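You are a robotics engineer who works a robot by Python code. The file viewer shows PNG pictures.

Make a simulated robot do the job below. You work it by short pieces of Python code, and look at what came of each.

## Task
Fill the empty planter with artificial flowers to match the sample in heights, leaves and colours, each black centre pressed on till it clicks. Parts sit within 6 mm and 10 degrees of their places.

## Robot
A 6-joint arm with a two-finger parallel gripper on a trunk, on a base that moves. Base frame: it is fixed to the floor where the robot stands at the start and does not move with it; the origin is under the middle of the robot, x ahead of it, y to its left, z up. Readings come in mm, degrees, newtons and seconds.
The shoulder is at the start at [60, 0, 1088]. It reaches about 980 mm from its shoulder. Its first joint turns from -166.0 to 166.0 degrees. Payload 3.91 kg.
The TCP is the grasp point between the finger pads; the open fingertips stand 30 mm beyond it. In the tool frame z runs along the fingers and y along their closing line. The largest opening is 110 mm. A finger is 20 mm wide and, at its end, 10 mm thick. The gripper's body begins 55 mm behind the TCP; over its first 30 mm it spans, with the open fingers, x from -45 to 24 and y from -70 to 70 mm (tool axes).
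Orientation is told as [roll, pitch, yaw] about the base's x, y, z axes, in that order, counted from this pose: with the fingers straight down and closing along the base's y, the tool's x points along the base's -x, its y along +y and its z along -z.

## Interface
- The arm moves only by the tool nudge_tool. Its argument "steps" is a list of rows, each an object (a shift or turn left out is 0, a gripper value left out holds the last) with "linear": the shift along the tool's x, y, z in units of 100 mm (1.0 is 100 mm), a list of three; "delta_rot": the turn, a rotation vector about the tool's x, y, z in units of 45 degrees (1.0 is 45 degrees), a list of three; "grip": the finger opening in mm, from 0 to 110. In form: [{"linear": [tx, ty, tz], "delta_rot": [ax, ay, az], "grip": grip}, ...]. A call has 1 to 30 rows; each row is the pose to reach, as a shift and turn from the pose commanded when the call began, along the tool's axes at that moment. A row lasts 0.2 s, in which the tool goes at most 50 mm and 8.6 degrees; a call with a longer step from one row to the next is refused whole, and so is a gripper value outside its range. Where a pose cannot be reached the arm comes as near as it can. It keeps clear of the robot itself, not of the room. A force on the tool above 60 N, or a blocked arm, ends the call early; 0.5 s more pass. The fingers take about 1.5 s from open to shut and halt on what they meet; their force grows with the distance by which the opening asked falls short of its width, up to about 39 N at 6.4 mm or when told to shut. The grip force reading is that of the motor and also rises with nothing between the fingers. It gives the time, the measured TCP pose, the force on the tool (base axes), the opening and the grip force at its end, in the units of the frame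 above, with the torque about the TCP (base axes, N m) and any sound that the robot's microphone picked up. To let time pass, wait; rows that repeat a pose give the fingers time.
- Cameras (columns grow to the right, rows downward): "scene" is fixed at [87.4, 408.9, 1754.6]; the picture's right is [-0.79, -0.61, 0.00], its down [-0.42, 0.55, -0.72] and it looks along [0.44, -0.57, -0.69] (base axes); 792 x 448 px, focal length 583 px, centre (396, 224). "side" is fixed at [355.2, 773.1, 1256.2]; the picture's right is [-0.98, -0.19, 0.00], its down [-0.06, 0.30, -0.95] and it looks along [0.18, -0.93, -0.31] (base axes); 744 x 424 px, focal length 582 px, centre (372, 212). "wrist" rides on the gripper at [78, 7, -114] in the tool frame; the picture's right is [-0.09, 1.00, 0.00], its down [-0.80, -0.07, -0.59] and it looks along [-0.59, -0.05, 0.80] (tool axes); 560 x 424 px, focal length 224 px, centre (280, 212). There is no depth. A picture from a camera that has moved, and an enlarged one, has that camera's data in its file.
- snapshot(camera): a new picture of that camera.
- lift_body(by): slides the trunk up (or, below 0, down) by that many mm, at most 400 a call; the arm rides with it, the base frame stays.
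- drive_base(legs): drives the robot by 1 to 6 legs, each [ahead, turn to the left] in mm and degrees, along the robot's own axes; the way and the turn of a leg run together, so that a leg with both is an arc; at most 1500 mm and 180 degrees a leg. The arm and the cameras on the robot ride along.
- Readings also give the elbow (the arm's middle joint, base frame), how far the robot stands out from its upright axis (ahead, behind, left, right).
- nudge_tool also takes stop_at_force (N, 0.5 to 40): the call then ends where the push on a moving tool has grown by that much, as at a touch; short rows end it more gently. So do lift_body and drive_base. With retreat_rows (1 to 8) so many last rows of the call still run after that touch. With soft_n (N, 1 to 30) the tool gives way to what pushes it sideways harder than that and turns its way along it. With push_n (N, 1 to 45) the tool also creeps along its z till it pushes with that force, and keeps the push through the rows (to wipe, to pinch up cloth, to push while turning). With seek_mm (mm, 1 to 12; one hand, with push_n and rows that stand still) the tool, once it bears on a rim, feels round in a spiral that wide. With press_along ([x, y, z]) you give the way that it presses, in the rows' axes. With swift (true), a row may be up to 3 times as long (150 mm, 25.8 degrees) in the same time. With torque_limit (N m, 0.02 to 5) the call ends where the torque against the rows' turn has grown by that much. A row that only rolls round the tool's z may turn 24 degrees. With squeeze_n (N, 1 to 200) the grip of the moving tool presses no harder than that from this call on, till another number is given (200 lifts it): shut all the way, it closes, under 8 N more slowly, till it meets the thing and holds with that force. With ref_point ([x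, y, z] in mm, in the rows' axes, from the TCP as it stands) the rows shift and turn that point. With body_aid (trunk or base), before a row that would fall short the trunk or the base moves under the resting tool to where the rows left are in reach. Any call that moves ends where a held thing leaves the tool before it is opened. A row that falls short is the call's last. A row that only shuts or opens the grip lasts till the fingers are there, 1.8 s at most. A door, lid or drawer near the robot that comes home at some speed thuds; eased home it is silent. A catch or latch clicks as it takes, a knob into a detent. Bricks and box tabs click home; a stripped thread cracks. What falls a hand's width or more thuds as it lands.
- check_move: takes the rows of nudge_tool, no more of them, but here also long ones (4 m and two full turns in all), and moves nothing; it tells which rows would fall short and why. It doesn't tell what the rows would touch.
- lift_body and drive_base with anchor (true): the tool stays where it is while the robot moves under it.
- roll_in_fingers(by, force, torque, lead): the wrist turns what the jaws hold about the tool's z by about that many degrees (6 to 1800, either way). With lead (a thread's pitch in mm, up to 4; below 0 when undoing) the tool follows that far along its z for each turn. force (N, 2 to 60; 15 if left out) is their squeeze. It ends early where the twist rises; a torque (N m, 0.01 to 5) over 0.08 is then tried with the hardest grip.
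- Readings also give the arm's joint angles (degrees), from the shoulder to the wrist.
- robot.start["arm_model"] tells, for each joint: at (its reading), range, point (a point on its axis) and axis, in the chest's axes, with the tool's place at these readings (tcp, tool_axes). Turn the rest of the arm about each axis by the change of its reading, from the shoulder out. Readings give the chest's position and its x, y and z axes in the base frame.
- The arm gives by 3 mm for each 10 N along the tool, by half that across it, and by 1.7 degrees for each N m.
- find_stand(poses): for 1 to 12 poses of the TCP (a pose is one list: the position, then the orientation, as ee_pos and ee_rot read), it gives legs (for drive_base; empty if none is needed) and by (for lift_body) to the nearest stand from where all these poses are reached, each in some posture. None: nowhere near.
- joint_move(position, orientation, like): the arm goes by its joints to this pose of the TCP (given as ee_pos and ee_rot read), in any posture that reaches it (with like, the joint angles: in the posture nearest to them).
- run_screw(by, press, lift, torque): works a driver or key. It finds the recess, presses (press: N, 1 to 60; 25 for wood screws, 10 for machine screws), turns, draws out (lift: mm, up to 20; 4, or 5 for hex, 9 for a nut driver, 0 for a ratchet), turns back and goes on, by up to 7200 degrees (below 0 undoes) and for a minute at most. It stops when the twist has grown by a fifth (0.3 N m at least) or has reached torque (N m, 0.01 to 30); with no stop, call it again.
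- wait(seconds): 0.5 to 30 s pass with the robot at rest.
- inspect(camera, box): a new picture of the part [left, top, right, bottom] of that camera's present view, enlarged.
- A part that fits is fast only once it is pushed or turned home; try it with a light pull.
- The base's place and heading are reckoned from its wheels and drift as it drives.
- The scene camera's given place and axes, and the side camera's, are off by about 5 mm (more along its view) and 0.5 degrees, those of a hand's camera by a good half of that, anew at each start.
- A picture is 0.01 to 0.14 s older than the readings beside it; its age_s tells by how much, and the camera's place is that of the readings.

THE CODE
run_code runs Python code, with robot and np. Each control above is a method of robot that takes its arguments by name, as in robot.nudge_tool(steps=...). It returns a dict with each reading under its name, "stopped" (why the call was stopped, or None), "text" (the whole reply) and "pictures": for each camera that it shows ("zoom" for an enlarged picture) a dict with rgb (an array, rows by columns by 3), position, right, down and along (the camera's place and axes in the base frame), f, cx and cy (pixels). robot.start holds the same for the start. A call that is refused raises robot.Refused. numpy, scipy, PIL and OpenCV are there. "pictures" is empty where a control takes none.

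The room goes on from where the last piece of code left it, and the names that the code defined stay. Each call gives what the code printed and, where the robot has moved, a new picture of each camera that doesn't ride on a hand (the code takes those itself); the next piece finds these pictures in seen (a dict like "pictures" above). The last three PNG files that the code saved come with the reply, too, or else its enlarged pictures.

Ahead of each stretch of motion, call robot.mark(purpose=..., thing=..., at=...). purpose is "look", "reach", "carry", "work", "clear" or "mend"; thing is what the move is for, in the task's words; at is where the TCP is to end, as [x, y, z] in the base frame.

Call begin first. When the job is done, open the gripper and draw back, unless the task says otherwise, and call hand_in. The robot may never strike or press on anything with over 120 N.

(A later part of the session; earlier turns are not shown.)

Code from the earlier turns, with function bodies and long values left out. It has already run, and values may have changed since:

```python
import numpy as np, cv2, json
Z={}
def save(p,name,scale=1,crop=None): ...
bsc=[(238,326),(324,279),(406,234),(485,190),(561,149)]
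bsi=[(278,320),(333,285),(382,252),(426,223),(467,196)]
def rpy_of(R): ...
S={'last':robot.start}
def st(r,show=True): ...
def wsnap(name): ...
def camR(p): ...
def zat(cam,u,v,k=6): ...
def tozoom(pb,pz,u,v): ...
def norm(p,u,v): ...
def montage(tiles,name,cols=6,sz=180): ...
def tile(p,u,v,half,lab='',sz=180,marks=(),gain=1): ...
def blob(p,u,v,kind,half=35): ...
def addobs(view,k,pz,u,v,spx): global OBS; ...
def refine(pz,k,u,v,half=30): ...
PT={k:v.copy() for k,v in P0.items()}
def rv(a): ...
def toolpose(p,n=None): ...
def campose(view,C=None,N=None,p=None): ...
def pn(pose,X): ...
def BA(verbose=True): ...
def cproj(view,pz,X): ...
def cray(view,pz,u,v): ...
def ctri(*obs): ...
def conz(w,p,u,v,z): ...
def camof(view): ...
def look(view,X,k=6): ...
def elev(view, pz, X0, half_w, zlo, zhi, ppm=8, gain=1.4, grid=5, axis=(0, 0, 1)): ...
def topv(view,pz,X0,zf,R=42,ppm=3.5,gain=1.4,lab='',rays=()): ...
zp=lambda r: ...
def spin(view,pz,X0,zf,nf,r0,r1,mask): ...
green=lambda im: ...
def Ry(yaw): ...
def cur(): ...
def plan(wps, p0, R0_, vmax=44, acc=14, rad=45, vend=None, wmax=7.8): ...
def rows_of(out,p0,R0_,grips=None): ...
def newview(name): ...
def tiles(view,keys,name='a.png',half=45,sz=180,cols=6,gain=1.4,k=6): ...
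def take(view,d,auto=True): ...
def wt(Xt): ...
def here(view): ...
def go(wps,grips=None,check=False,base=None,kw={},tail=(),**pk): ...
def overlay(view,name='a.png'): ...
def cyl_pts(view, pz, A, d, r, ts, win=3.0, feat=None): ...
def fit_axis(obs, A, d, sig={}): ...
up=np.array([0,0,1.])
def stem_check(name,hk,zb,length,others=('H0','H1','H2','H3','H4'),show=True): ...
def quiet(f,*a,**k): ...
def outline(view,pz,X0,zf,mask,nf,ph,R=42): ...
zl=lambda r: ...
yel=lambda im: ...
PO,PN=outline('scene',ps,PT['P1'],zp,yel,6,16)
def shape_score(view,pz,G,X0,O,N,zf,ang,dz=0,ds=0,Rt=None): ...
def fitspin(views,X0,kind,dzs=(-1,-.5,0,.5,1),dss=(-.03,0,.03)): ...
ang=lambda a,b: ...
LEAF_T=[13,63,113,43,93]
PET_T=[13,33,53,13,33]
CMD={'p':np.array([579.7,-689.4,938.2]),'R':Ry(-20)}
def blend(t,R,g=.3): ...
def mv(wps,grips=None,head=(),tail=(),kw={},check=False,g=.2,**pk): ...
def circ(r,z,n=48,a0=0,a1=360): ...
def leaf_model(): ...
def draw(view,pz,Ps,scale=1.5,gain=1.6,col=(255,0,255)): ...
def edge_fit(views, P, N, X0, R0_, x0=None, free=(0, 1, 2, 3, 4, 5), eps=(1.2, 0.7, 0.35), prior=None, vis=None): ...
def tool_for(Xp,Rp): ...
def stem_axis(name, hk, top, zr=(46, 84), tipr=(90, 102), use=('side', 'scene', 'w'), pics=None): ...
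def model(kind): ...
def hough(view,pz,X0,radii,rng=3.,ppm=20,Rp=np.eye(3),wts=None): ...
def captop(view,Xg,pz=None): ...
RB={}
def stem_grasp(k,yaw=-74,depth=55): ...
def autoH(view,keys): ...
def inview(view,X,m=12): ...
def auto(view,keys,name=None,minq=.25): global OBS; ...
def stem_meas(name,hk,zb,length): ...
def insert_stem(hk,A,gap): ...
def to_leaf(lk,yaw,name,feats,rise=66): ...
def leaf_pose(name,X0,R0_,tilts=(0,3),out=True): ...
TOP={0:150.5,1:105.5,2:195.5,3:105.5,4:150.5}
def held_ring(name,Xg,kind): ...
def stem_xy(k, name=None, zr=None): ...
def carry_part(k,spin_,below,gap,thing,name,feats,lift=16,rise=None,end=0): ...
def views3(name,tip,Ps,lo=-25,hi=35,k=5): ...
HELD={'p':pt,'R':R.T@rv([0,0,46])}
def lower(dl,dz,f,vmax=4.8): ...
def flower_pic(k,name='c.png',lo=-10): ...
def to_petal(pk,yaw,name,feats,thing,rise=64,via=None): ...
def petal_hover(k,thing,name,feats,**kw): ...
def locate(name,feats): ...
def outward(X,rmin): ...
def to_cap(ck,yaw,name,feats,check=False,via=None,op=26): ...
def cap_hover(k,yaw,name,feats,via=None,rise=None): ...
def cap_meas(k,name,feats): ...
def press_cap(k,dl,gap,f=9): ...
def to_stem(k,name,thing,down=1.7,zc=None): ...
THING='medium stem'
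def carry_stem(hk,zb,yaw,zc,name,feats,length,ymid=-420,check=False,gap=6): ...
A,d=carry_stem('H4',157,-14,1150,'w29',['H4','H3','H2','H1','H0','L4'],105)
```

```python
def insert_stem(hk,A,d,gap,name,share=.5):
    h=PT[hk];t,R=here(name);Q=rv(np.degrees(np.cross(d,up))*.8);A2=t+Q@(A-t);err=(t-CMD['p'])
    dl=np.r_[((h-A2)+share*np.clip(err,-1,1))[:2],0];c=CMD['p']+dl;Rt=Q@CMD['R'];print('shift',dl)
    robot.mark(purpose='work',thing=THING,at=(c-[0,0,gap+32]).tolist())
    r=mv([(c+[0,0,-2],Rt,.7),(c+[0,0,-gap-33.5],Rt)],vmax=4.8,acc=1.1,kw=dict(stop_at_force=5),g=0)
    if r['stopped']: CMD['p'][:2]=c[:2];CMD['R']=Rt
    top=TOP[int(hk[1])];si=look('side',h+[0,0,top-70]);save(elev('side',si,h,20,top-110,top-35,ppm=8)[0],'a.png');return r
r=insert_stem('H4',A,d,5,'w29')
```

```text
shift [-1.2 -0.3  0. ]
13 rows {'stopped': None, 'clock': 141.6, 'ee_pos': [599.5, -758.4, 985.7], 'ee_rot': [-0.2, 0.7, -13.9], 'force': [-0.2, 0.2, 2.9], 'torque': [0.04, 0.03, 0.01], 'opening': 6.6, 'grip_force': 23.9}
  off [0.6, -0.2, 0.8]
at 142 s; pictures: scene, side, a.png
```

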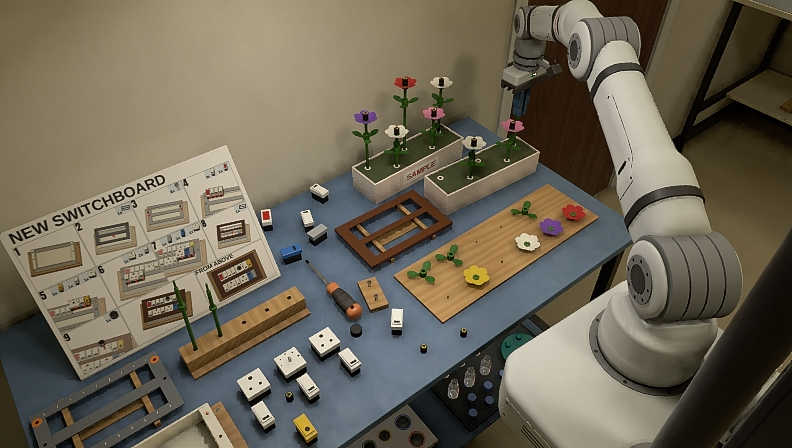

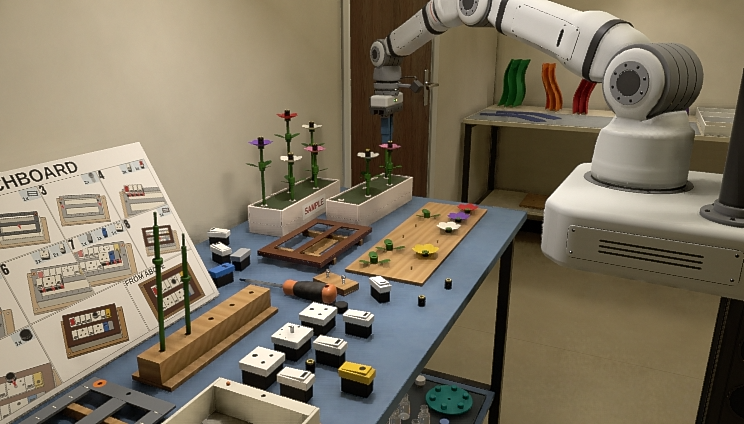

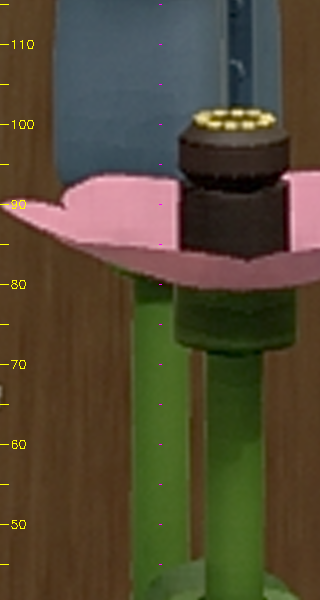

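```python
def to_leaf(lk,yaw,name,feats,rise=66,via=None):
    L=PT[lk];c=CMD['p'].copy();Rt=CMD['R']
    robot.mark(purpose='reach',thing='leaves',at=(L+[0,0,26.7]).tolist())
    mv([(c+[0,0,rise-6],Rt,1),(c+[0,0,rise+24],None,28)]+(via or [])+[(L+[0,0,150],Ry(yaw),60),(L+[0,0,48],Ry(yaw),1),(L+[0,0,26.7],Ry(yaw))],head=[21.5],tail=[0],vmax=44,acc=10,kw=dict(squeeze_n=15))
    newview(name);t,R=locate(name,feats);L=PT[lk];X,Rm=leaf_pose(name,L,rv([0,0,46]));X,pt,s=held_ring(name,L,'L');print('tool',t,rpy_of(R),'hub in tool',pt,s,'cmd',CMD['p'])
    HELD['p']=pt;HELD['R']=R.T@rv([0,0,46]);return Rm
Rm=to_leaf('L4',-14,'w30',['P3','P4','P5','L1'])
```

```text
20 rows {'stopped': None, 'clock': 147.1, 'ee_pos': [470.4, -600.5, 848.6], 'ee_rot': [0.0, 0.2, -13.9], 'force': [0.2, 0.2, 1.1], 'torque': [0.04, 0.02, 0.03], 'opening': 14.4, 'grip_force': 14.1}
  off [-1.3, -1.2, 1.9]
w30 tool [471.51, -599.48, 847.89] [0.11, 0.22, -13.71] 0.041
P3 [0.0, 0.0] 1.81 P4 [0.0, -0.0] 1.93 P5 [0.0, 0.0] 1.9 L1 out 
leaf [ 471.4 -599.5  821.4] [-0.4 -0.2  1.2 -2.5 -0.7 -0.8] 1.12 axis [-0.6  2.5 57.2] in tool [-0.3 -0.2 26.2] [  1.4   2.4 -57.2]
tool [ 471.3 -599.3  847.6] [  0.1   0.2 -13.8] hub in tool [-0.7 -0.3 27.5] 1.3294995775645797 cmd [ 471.5 -599.5  847.1]
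at 147 s; pictures: scene, side, a.png, b.png, c.png
```

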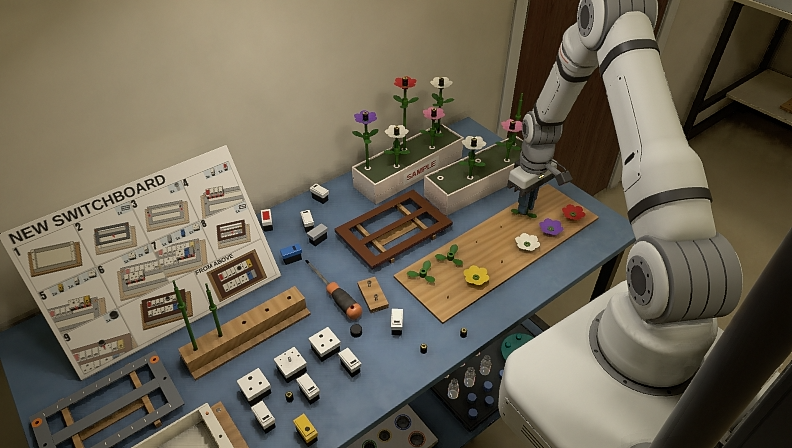

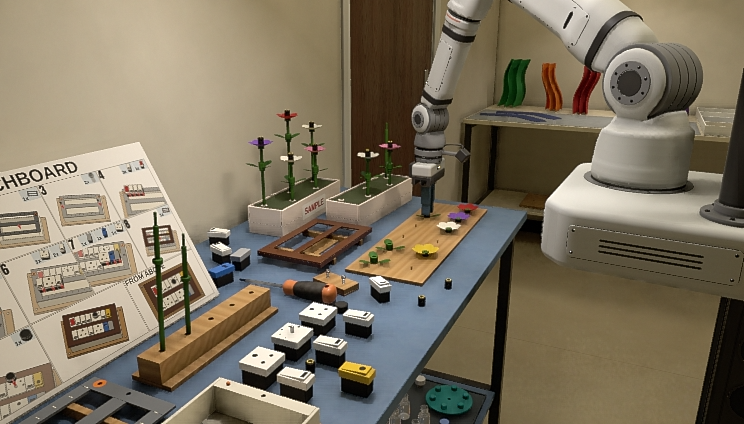

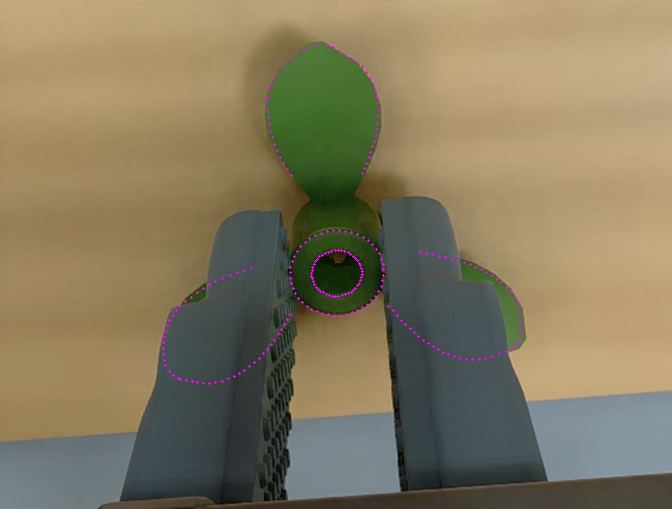

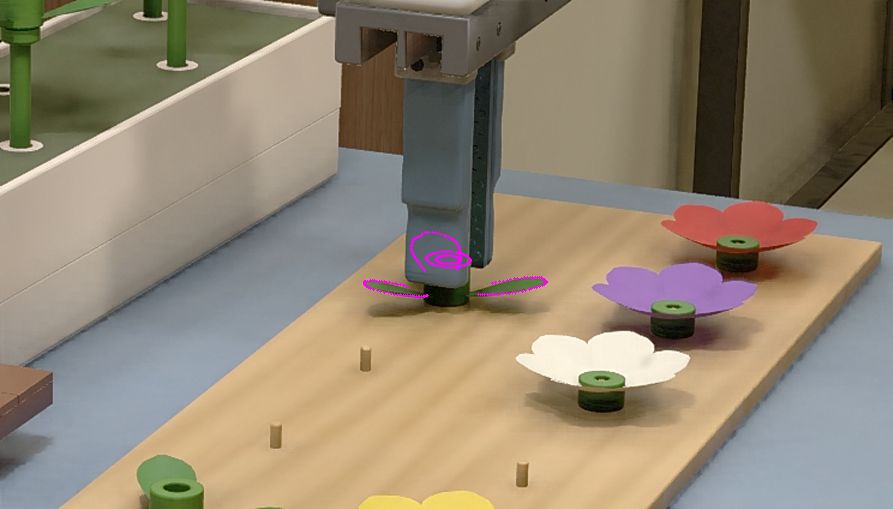

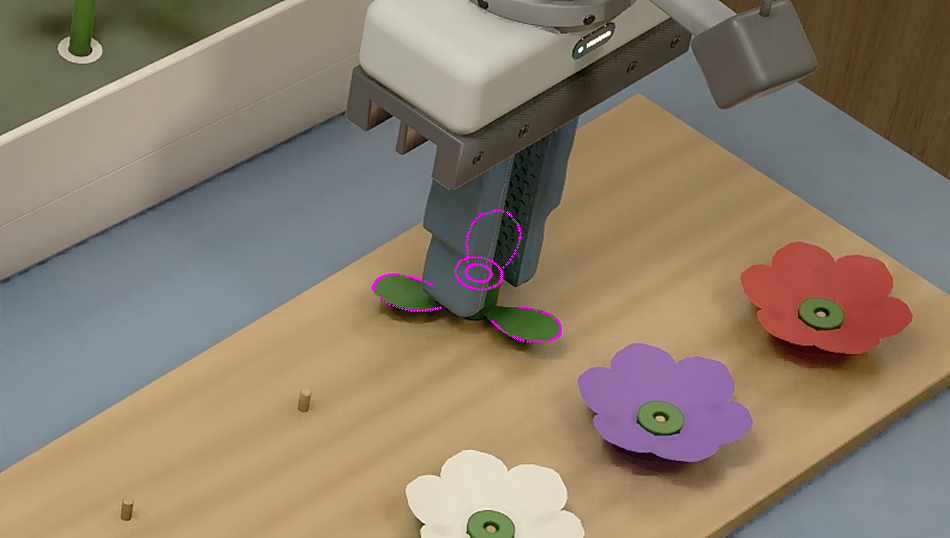

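```python
DONE=[3,1]
def clearance(w,below,radius,skip=(),**pk):
    out=plan(w,CMD['p'],CMD['R'],**dict(pk,vmax=6,acc=6));res={}
    for k in DONE:
        if k in skip: continue
        h=PT['H%d'%k];top=h[2]+TOP[k];m=1e9
        for p,R,u in out:
            r=np.hypot(*(p-h)[:2])
            for bl,rad in((below,radius),(-55,85)):
                for zt,rf in((top+9,7),(top,29),(top-52,36)): m=min(m,max(r-rad-rf,p[2]-bl-zt))
        res[k]=round(m,1)
    return res
def carry_part(k,spin_,below,gap,thing,name,feats,lift=16,rise=None,end=0,via=None,top=22,dry=False):
    h=PT['H%d'%k];tip=h+[0,0,TOP[k]];tp,Rt=tool_for(tip+[0,0,below+gap],rv([0,0,spin_]));c=CMD['p'].copy();print('to',tp,rpy_of(Rt))
    zc=rise or tp[2]+5-c[2]
    w=[(c+[0,0,lift],CMD['R'],1),(c+[0,0,zc],None,zc*.6)]+(via or [])+[(tp+[0,0,top],Rt,top-3),(tp,Rt)]
    cl=clearance(w,42,37);print('clear',cl);assert min(cl.values())>8
    if dry: return
    robot.mark(purpose='carry',thing=thing,at=(tp-[0,0,end]).tolist())
    mv(w,vmax=44,acc=10)
    newview(name);t,R=locate(name,feats);h=PT['H%d'%k];tip=h+[0,0,TOP[k]]
    print('tool',t,rpy_of(R),'cmd',CMD['p'],'tip',tip);return t,R,tip
def leaf_hover(k,spin_,name,feats,**kw):
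    t,R,tip=carry_part(k,spin_,14,5,'leaves',name,feats,end=68,**kw)
    X,pt,s=held_ring(name,t+R@HELD['p'],'L');print('hub-tip',np.round(X-tip,2).tolist(),pt,s);print(stem_xy(k))
    h=PT['H%d'%k];views3(name,tip,np.vstack([circ(4.1,-.3)[0]+X,circ(6.5,-64)[0]+tip,circ(7.5,0)[0]+h]),k=4);return X,tip
X,tip=leaf_hover(4,LEAF_T[4],'w31',['H4','H3','H2','H1','H0','P5','P4'])
```

```text
to [ 599.3 -758.4 1057.6] [ 0.1  0.2 33.2]
clear {3: np.float64(19.7), 1: np.float64(25.3)}
15 rows {'stopped': None, 'clock': 150.5, 'ee_pos': [600.8, -758.7, 1057.3], 'ee_rot': [0.1, 0.3, 33.3], 'force': [0.3, 0.3, 0.4], 'torque': [0.03, -0.02, 0.0], 'opening': 14.4, 'grip_force': 14.4}
  off [1.5, -0.3, -0.3]
w31 tool [598.88, -759.49, 1055.67] [0.13, 0.23, 33.41] 0.036
H4 [-0.0, 0.0] 1.51 H3 [-0.0, 0.0] 1.34 H2 [0.1, -0.1] 0.72 H1 [0.0, 0.1] 1.56 H0 out P5 out P4 [0.0, -0.0] 1.87 
tool [ 599.4 -759.2 1056. ] [ 0.2  0.2 33.4] cmd [ 599.6 -758.5 1057.5] tip [ 600.  -758.4 1011. ]
hub-tip [0.11, -0.65, 17.45] [-0.8 -0.3 27.5] 1.475224710718711
{'side': ([-0.08, -0.05, -0.1, -0.25, -0.13, -0.15, -0.15, 0.02, -0.05, -0.08, 0.05, -0.0, -0.0], [-0.99, -0.16]), 'scene': ([0.07, 0.07, 0.07, 0.12, 0.12, 0.1, 0.12, 0.1, 0.3, 0.35, 0.32, 0.1, 0.2], [-0.91, -0.41])}
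at 151 s; pictures: scene, side, a.png, b.png
```

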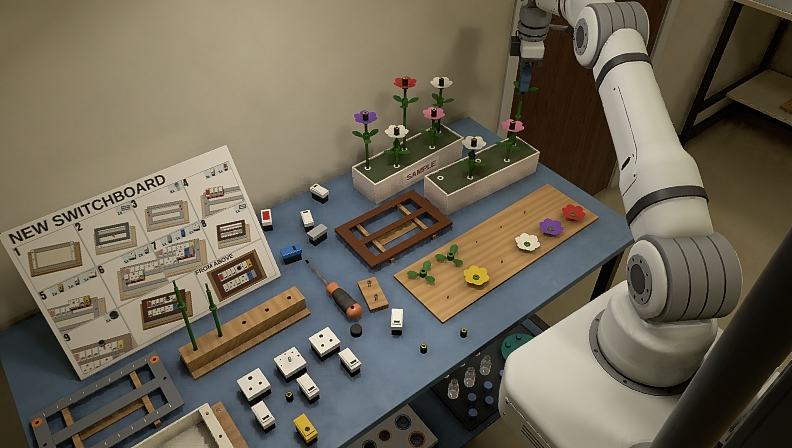

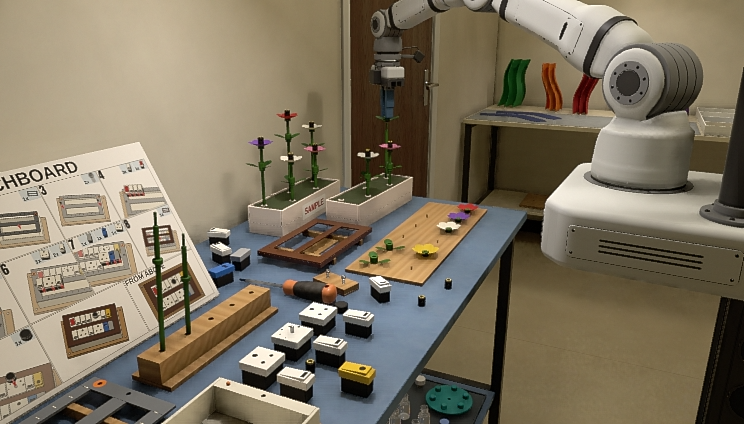

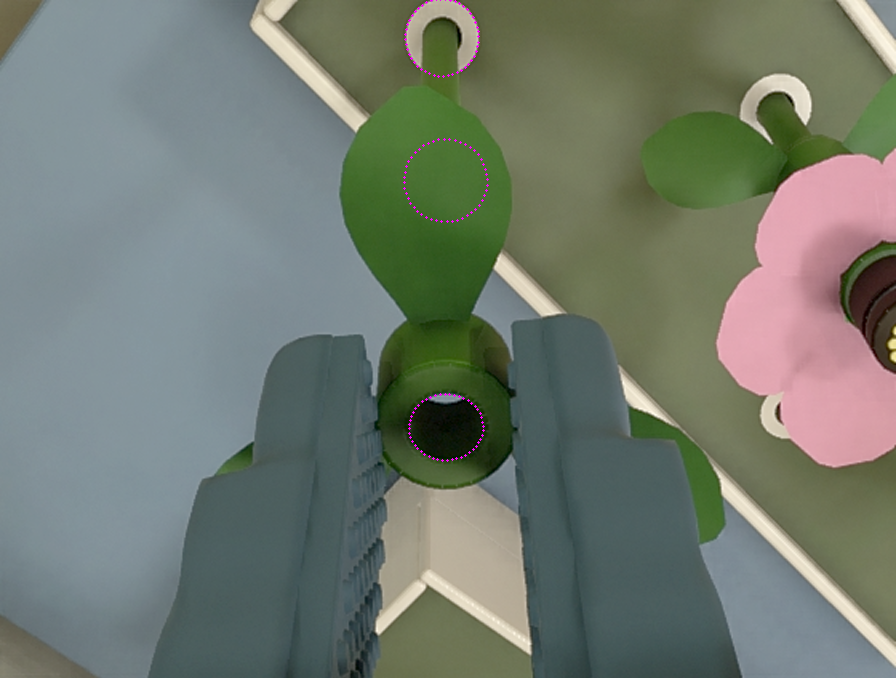

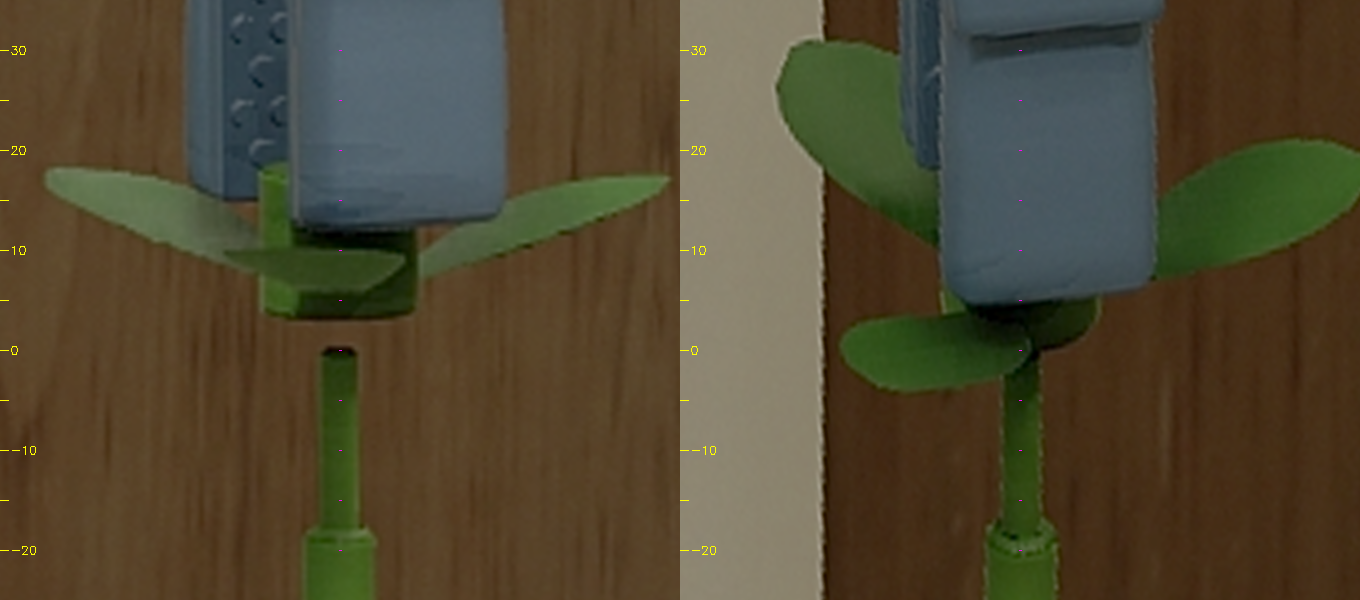

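```python
r=lower([0,0],67.6,3);flower_pic(4)
```

```text
17 rows {'stopped': None, 'clock': 154.2, 'ee_pos': [600.7, -757.8, 991.0], 'ee_rot': [0.1, 0.3, 33.3], 'force': [-0.7, -0.4, 1.2], 'torque': [-0.03, 0.0, 0.0], 'opening': 14.4, 'grip_force': 13.9}
  off [1.1, 0.7, 1.1]
at 154 s; pictures: scene, side, c.png
```

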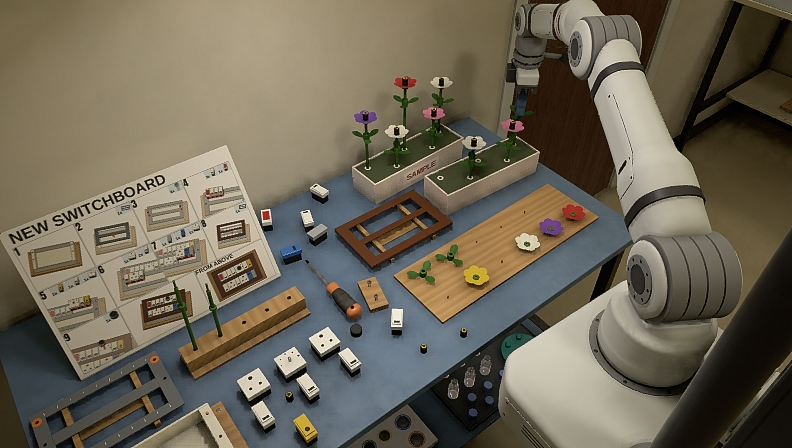

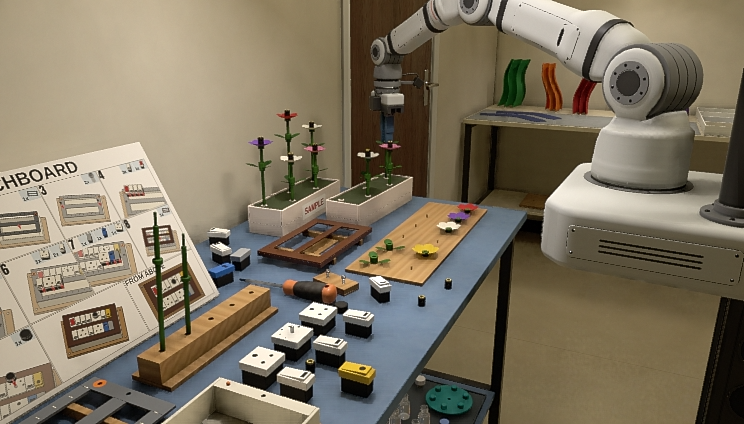

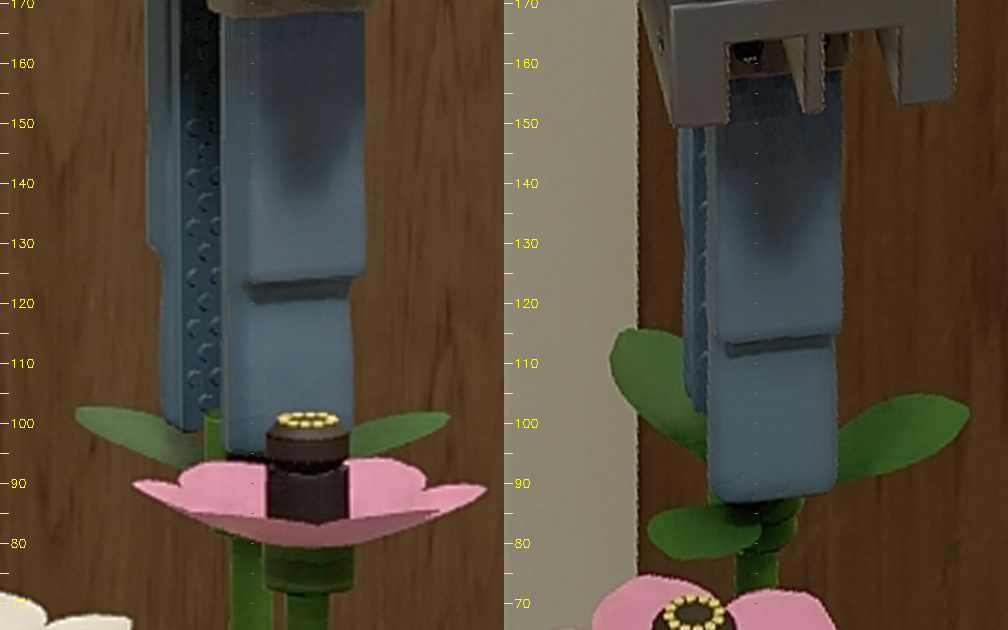

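```python
def to_petal(pk,yaw,name,feats,thing,rise=62,via=None,hi=150):
    Pp=PT[pk];c=CMD['p'].copy();Rt=CMD['R']
    w=[(c+[0,0,rise-6],Rt,1),(c+[0,0,rise+24],None,28)]+(via or [])+[(Pp+[0,0,hi],Ry(yaw),65),(Pp+[0,0,55],Ry(yaw),1),(Pp+[0,0,27.8],Ry(yaw))]
    cl=clearance(w[1:],32,45);print('clear',cl)
    robot.mark(purpose='reach',thing=thing,at=(Pp+[0,0,28]).tolist())
    mv(w,head=[19.5],grips=[(1.5,64)],tail=[0],vmax=46,acc=11,kw=dict(squeeze_n=7))
    newview(name);t,R=locate(name,feats);Pp=PT[pk]
    X,pt,s=held_ring(name,Pp,'P');print('tool',t,rpy_of(R),'hub in tool',pt,s,'moved',X-Pp,'cmd',CMD['p'])
    HELD['p']=pt;HELD['R']=R.T@rv([0,0,16]);q=np.c_[PO,zp(np.hypot(*PO.T))+.5]@rv([0,0,16]).T
    save(draw(name,look(name,Pp,3.5),np.vstack([circ(7.3,-.3)[0]+X,q+X]),scale=1.2),'a.png')
to_petal('P3',16,'w32',['P4','P5','P1','C2'],'white petals',hi=165);flower_pic(4)
```

```text
clear {3: np.float64(-2.2), 1: np.float64(46.9)}
21 rows {'stopped': None, 'clock': 160.7, 'ee_pos': [413.9, -501.9, 841.1], 'ee_rot': [-0.1, 0.2, 16.3], 'force': [0.6, -0.2, 0.2], 'torque': [0.02, 0.0, 0.0], 'opening': 49.1, 'grip_force': 9.1}
  off [0.6, 0.7, -1.7]
w32 tool [413.33, -501.66, 841.53] [-0.12, 0.21, 16.25] 0.02
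P4 [0.0, 0.0] 1.88 P5 out P1 out C2 out 
tool [ 413.5 -501.8  841.7] [-0.1  0.2 16.3] hub in tool [ 0.2 -0.4 26.6] 1.8275511789009105 moved [0.1 0.2 0. ] cmd [ 413.4 -502.4  842.5]
at 161 s; pictures: scene, side, a.png, c.png
```

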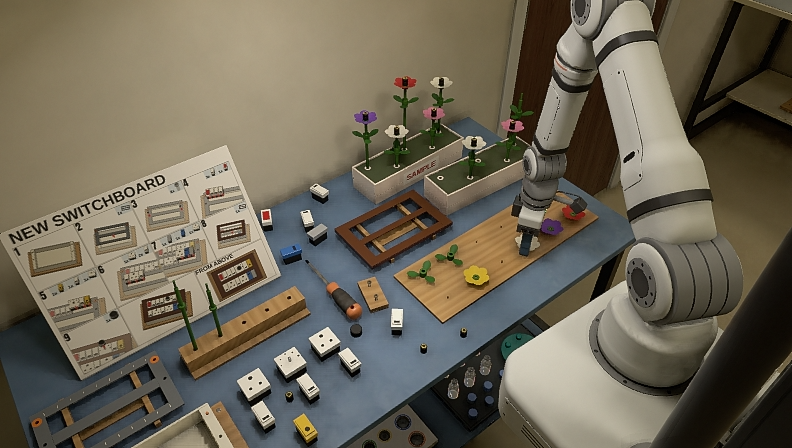

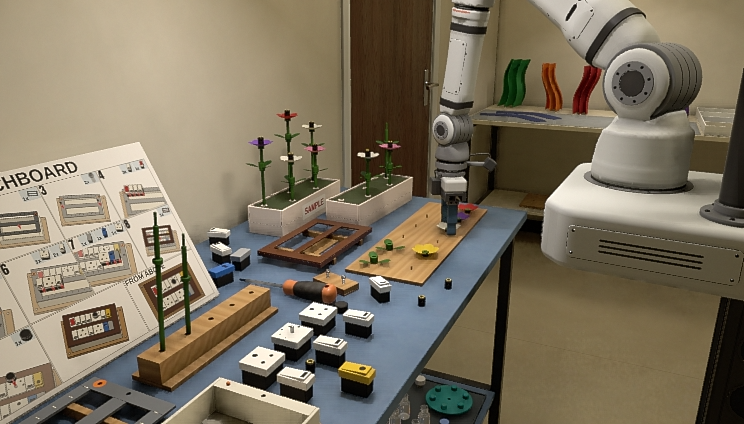

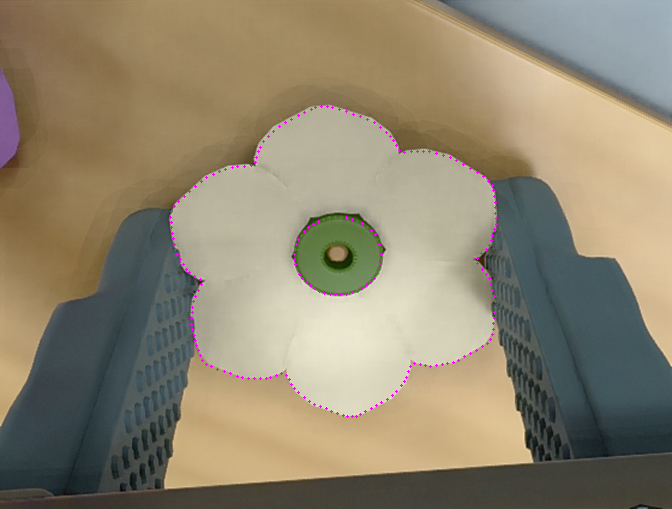

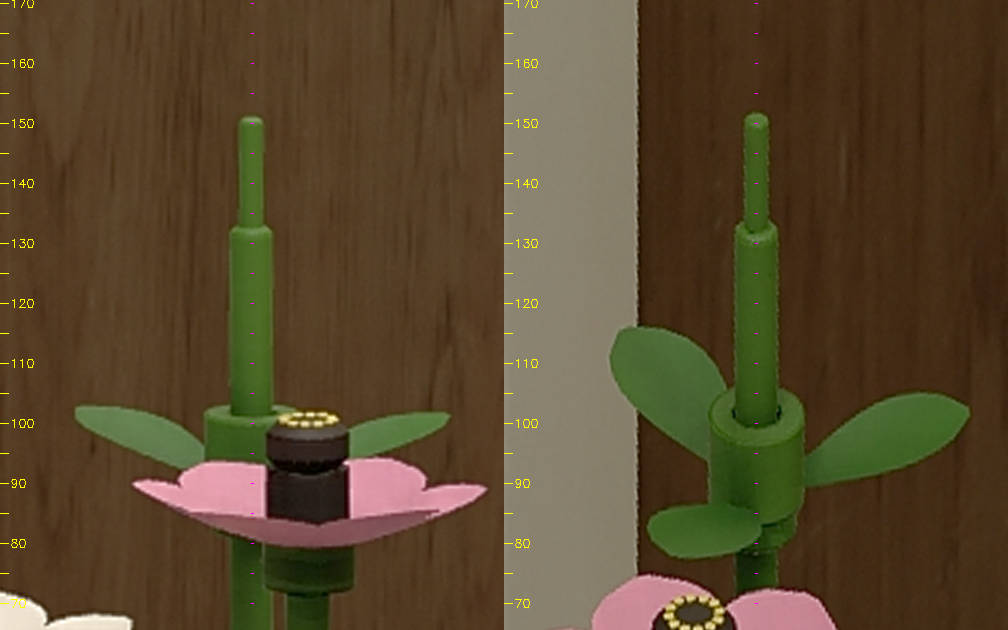

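```python
def petal_hover(k,thing,name,feats,**kw):
    t,R,tip=carry_part(k,PET_T[k],9,3.5,thing,name,feats,end=22,**kw)
    X,pt,s=held_ring(name,t+R@HELD['p'],'P');print('hub-tip',np.round(X-tip,2).tolist(),pt,s);print(stem_xy(k))
    h=PT['H%d'%k];q=np.c_[PO,zp(np.hypot(*PO.T))+.5]@(R@HELD['R']).T
    views3(name,tip,np.vstack([circ(7.3,-.3)[0]+X,q+X,circ(7.7,-50)[0]+tip,circ(7.5,0)[0]+h]),k=3.6);return X,tip
X,tip=petal_hover(4,'white petals','w33',['H4','H3','H2','H1','H0','P5','P4'])
```

```text
to [ 600.  -757.9 1050.2] [-0.1  0.2 33.3]
clear {3: np.float64(33.2), 1: np.float64(55.8)}
17 rows {'stopped': None, 'clock': 164.5, 'ee_pos': [599.1, -758.1, 1048.2], 'ee_rot': [0.0, 0.2, 33.2], 'force': [0.9, -0.5, -0.5], 'torque': [0.02, -0.01, 0.0], 'opening': 49.1, 'grip_force': 9.2}
  off [-0.9, -0.2, -2.0]
w33 tool [598.88, -758.78, 1049.34] [-0.02, 0.04, 33.36] 0.014
H4 [-2.6, 2.0] 0.16 H3 [0.0, 0.0] 1.35 H2 [-1.2, -3.0] 0.23 H1 [0.1, 0.1] 1.56 H0 out P5 out P4 [-0.1, 0.0] 1.84 
tool [ 598.6 -758.8 1048.7] [-0.1  0.1 33.3] cmd [ 599.8 -757.9 1049.8] tip [ 600.  -758.4 1011.2]
hub-tip [-1.62, -0.87, 10.95] [ 0.4 -0.3 26.6] 1.8421613374960906
{'side': ([0.02, -0.05, -0.1, -0.25, -0.15, -0.18, -0.15, -0.23, -0.13, -0.13, 0.02, -0.0, -0.0], [-0.99, -0.16]), 'scene': ([0.1, 0.05, 0.05, 0.07, 0.07, 0.05, 0.1, 0.07, -0.13, -2.83, -2.78, -2.83, -2.98], [-0.91, -0.41])}
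at 165 s; pictures: scene, side, a.png, b.png
```

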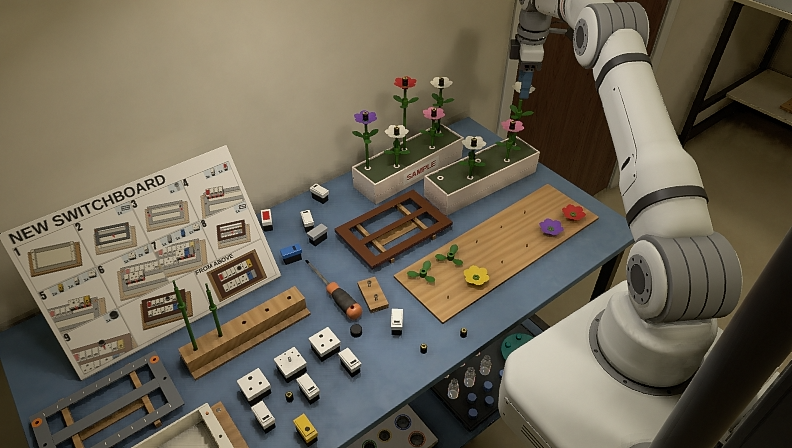

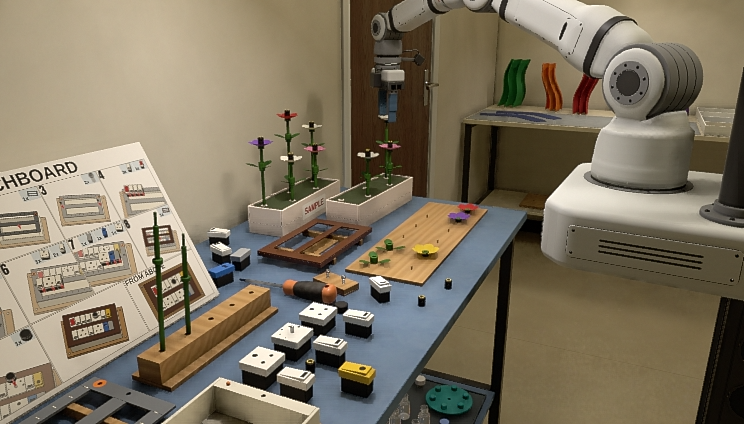

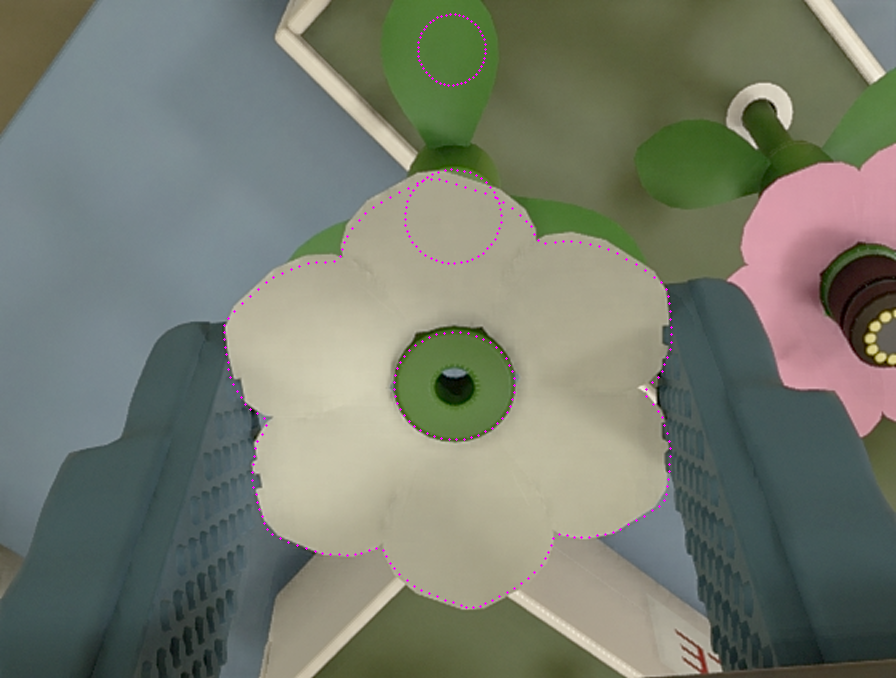

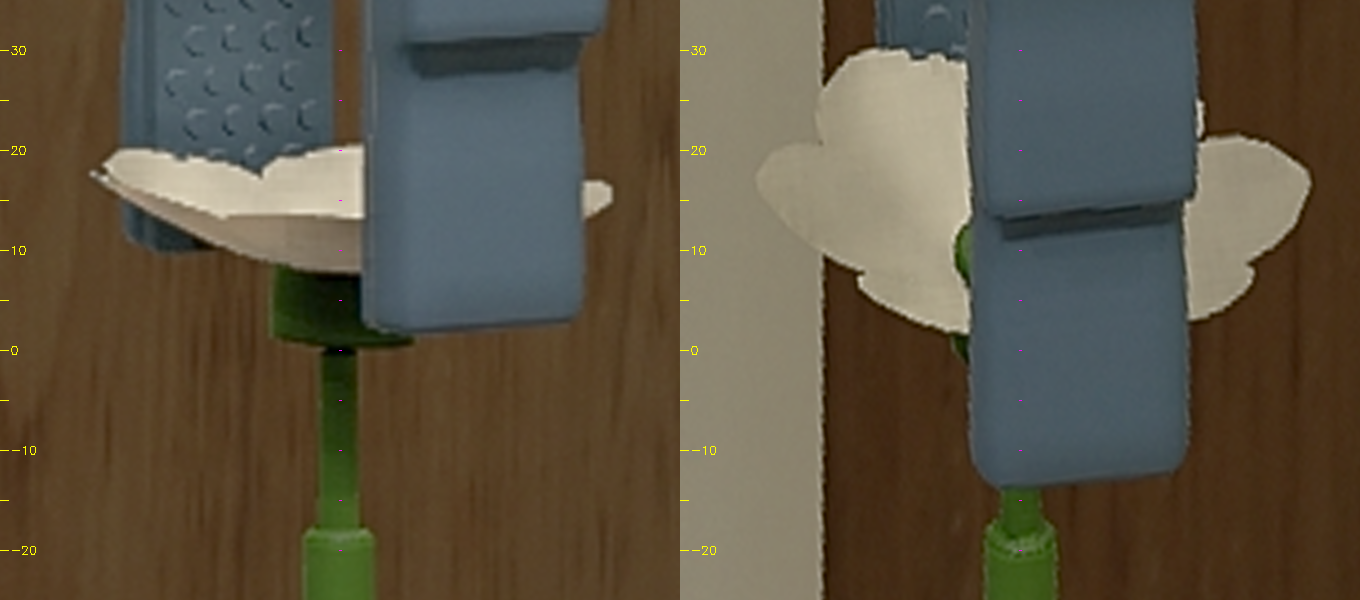

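```python
def lower(dl,dz,f,vmax=4.8,first=2):
    c=CMD['p']+np.r_[dl,0];Rt=CMD['R']
    r=mv([(c+[0,0,-first],Rt,first/2),(c+[0,0,-dz],Rt)],vmax=vmax,acc=1.5,kw=dict(stop_at_force=f),g=0)
    if r['stopped']: CMD['p'][:2]=c[:2];CMD['R']=Rt
    return r
r=lower([0,-.5],19.6,2.5,3.2,.8)
newview('w34');save(look('w34',tip,4),'a.png',1.2);flower_pic(4)
```

```text
9 rows {'stopped': None, 'clock': 166.7, 'ee_pos': [599.1, -759.6, 1029.6], 'ee_rot': [0.0, 0.2, 33.2], 'force': [0.2, -0.2, 0.6], 'torque': [0.0, 0.0, 0.0], 'opening': 49.1, 'grip_force': 8.9}
  off [-0.7, -1.2, -0.6]
w34 tool [597.38, -758.23, 1030.48] [-0.06, 0.24, 33.39] 0.044
at 167 s; pictures: scene, side, a.png, c.png
```

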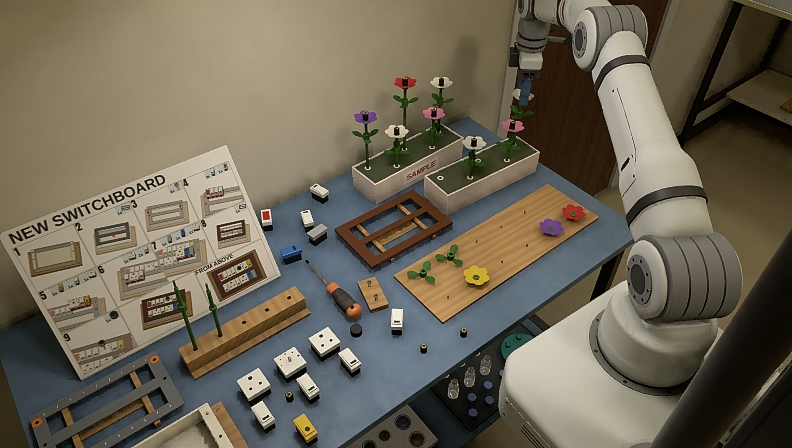

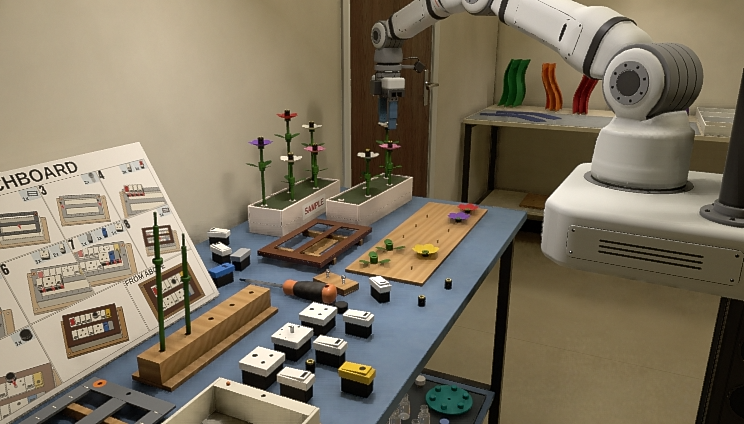

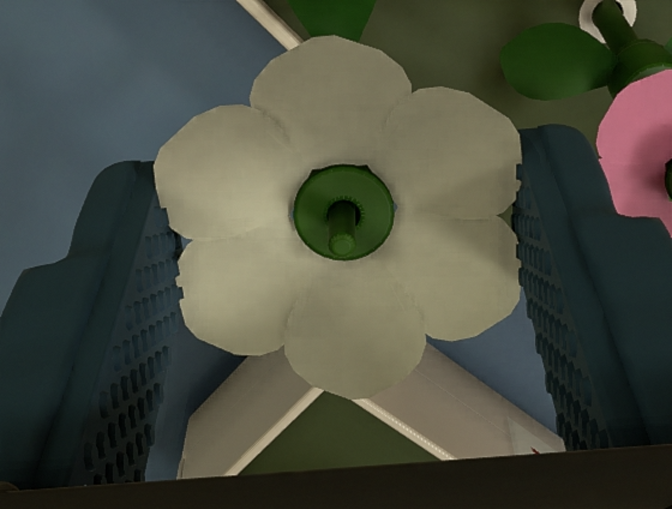

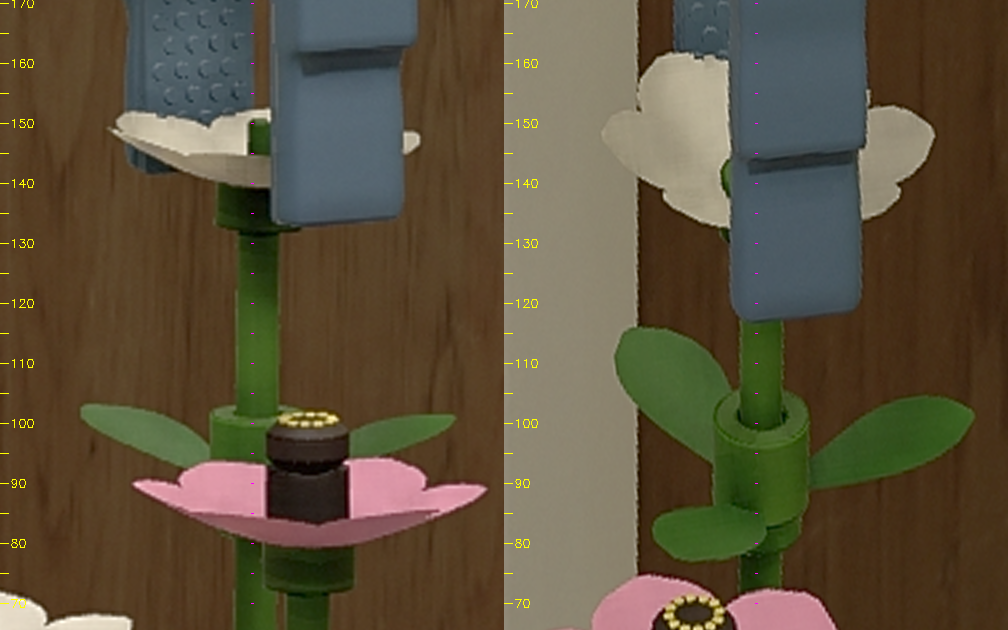

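```python
to_cap('C2',-10,'w35',['C3','P1','D0'][:2]);flower_pic(4,'c.png')
def cap_hover(k,yaw,name,feats,via=None,rise=None,gap=6):
    h=PT['H%d'%k];tip=h+[0,0,TOP[k]];tp,Rt=tool_for(tip+[0,0,17.5+gap],rv([0,0,yaw]));c=CMD['p'].copy()
    zc=rise or tp[2]-c[2]
    w=[(c+[0,0,22],CMD['R'],6),(c+[0,0,zc]+outward(c,350),None,zc*.6)]+(via or [])+[(tp+[0,0,28],Rt,20),(tp,Rt)]
    cl=clearance(w,37,22);print('clear',cl);assert min(cl.values())>8
    robot.mark(purpose='carry',thing='black centre',at=(tp-[0,0,gap+9]).tolist())
    mv(w,vmax=46,acc=9);return cap_meas(k,name,feats)
def cap_meas(k,name,feats):
    newview(name);t,R=locate(name,feats);tip=PT['H%d'%k]+[0,0,TOP[k]];X,pz=captop(name,t+R@HELD['p'])
    print('tool',t,rpy_of(R),'cmd',CMD['p'],'cap-tip',np.round(X-tip,2).tolist(),R.T@(X-t));print(stem_xy(k))
    pw=look(name,tip);ob=cyl_pts(name,pw,tip,up,2,np.array([-8.5,-8,-7.5]),win=1.5);print('tip in wrist',[(round(float(o[2]),2),round(float(o[3]),2)) for o in ob],np.round(ob[0][6],2).tolist())
    views3(name,tip,np.vstack([circ(4.1,0,24)[0]+X,circ(6.6,-17.2)[0]+X,circ(2,-9.3,16)[0]+tip]),k=6);return X,tip
assert 11<S['last']['opening']<14
X,tip=cap_hover(4,5,'w36',['H4','H3','H2','H1','H0','P5','P4'])
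```

```text
25 rows {'stopped': None, 'clock': 173.0, 'ee_pos': [395.3, -214.9, 833.8], 'ee_rot': [0.1, 0.1, -10.1], 'force': [0.0, 1.2, 1.2], 'torque': [-0.03, -0.01, 0.0], 'opening': 12.7, 'grip_force': 27.8}
  off [-1.0, 0.9, -0.4]
w35 tool [395.25, -215.08, 834.34] [0.05, 0.11, -9.98] 0.035
C3 [0.0, 0.0] 1 P1 out 
tool [ 395.  -215.4  834. ] [  0.    0.1 -10. ] cap in tool [-0.6 -0.4 18.7] moved [-0.8 -0.2  0. ]
clear {3: np.float64(42.5), 1: np.float64(58.0)}
24 rows {'stopped': None, 'clock': 178.3, 'ee_pos': [598.7, -758.7, 1053.4], 'ee_rot': [0.0, 0.0, 4.9], 'force': [-0.5, 0.4, -0.3], 'torque': [0.0, 0.0, 0.0], 'opening': 12.6, 'grip_force': 27.9}
  off [-0.6, -0.6, -0.0]
w36 tool [598.25, -757.41, 1053.27] [0.01, 0.02, 5.05] 0.044
H4 [0.0, 0.0] 1.41 H3 [0.0, 0.1] 1.47 H2 [2.5, 2.6] 0.22 H1 [0.0, -0.0] 1.54 H0 [-0.0, 0.0] 1.97 P5 out P4 out 
tool [ 598.1 -757.8 1053.4] [0. 0. 5.] cmd [ 599.2 -758.2 1053.4] cap-tip [-1.43, 0.28, 23.47] [-0.4 -0.4 18.7]
{'side': ([0.02, -0.03, -0.05, -0.08, 0.07, 0.05, 0.02, -0.0, -2.68, -3.0, -0.1, -0.05, -0.0], [-0.99, -0.16]), 'scene': ([0.22, 0.2, 0.17, 0.17, 0.5, 0.2, 0.15, 0.2, 2.47, -2.2, 0.1, 0.25, 0.22], [-0.91, -0.41])}
tip in wrist [(-1.7, 4.5), (1.9, 4.5), (1.9, 4.5)] [0.0, -1.0, 0.0]
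at 178 s; pictures: scene, side, c.png, a.png, b.png
```

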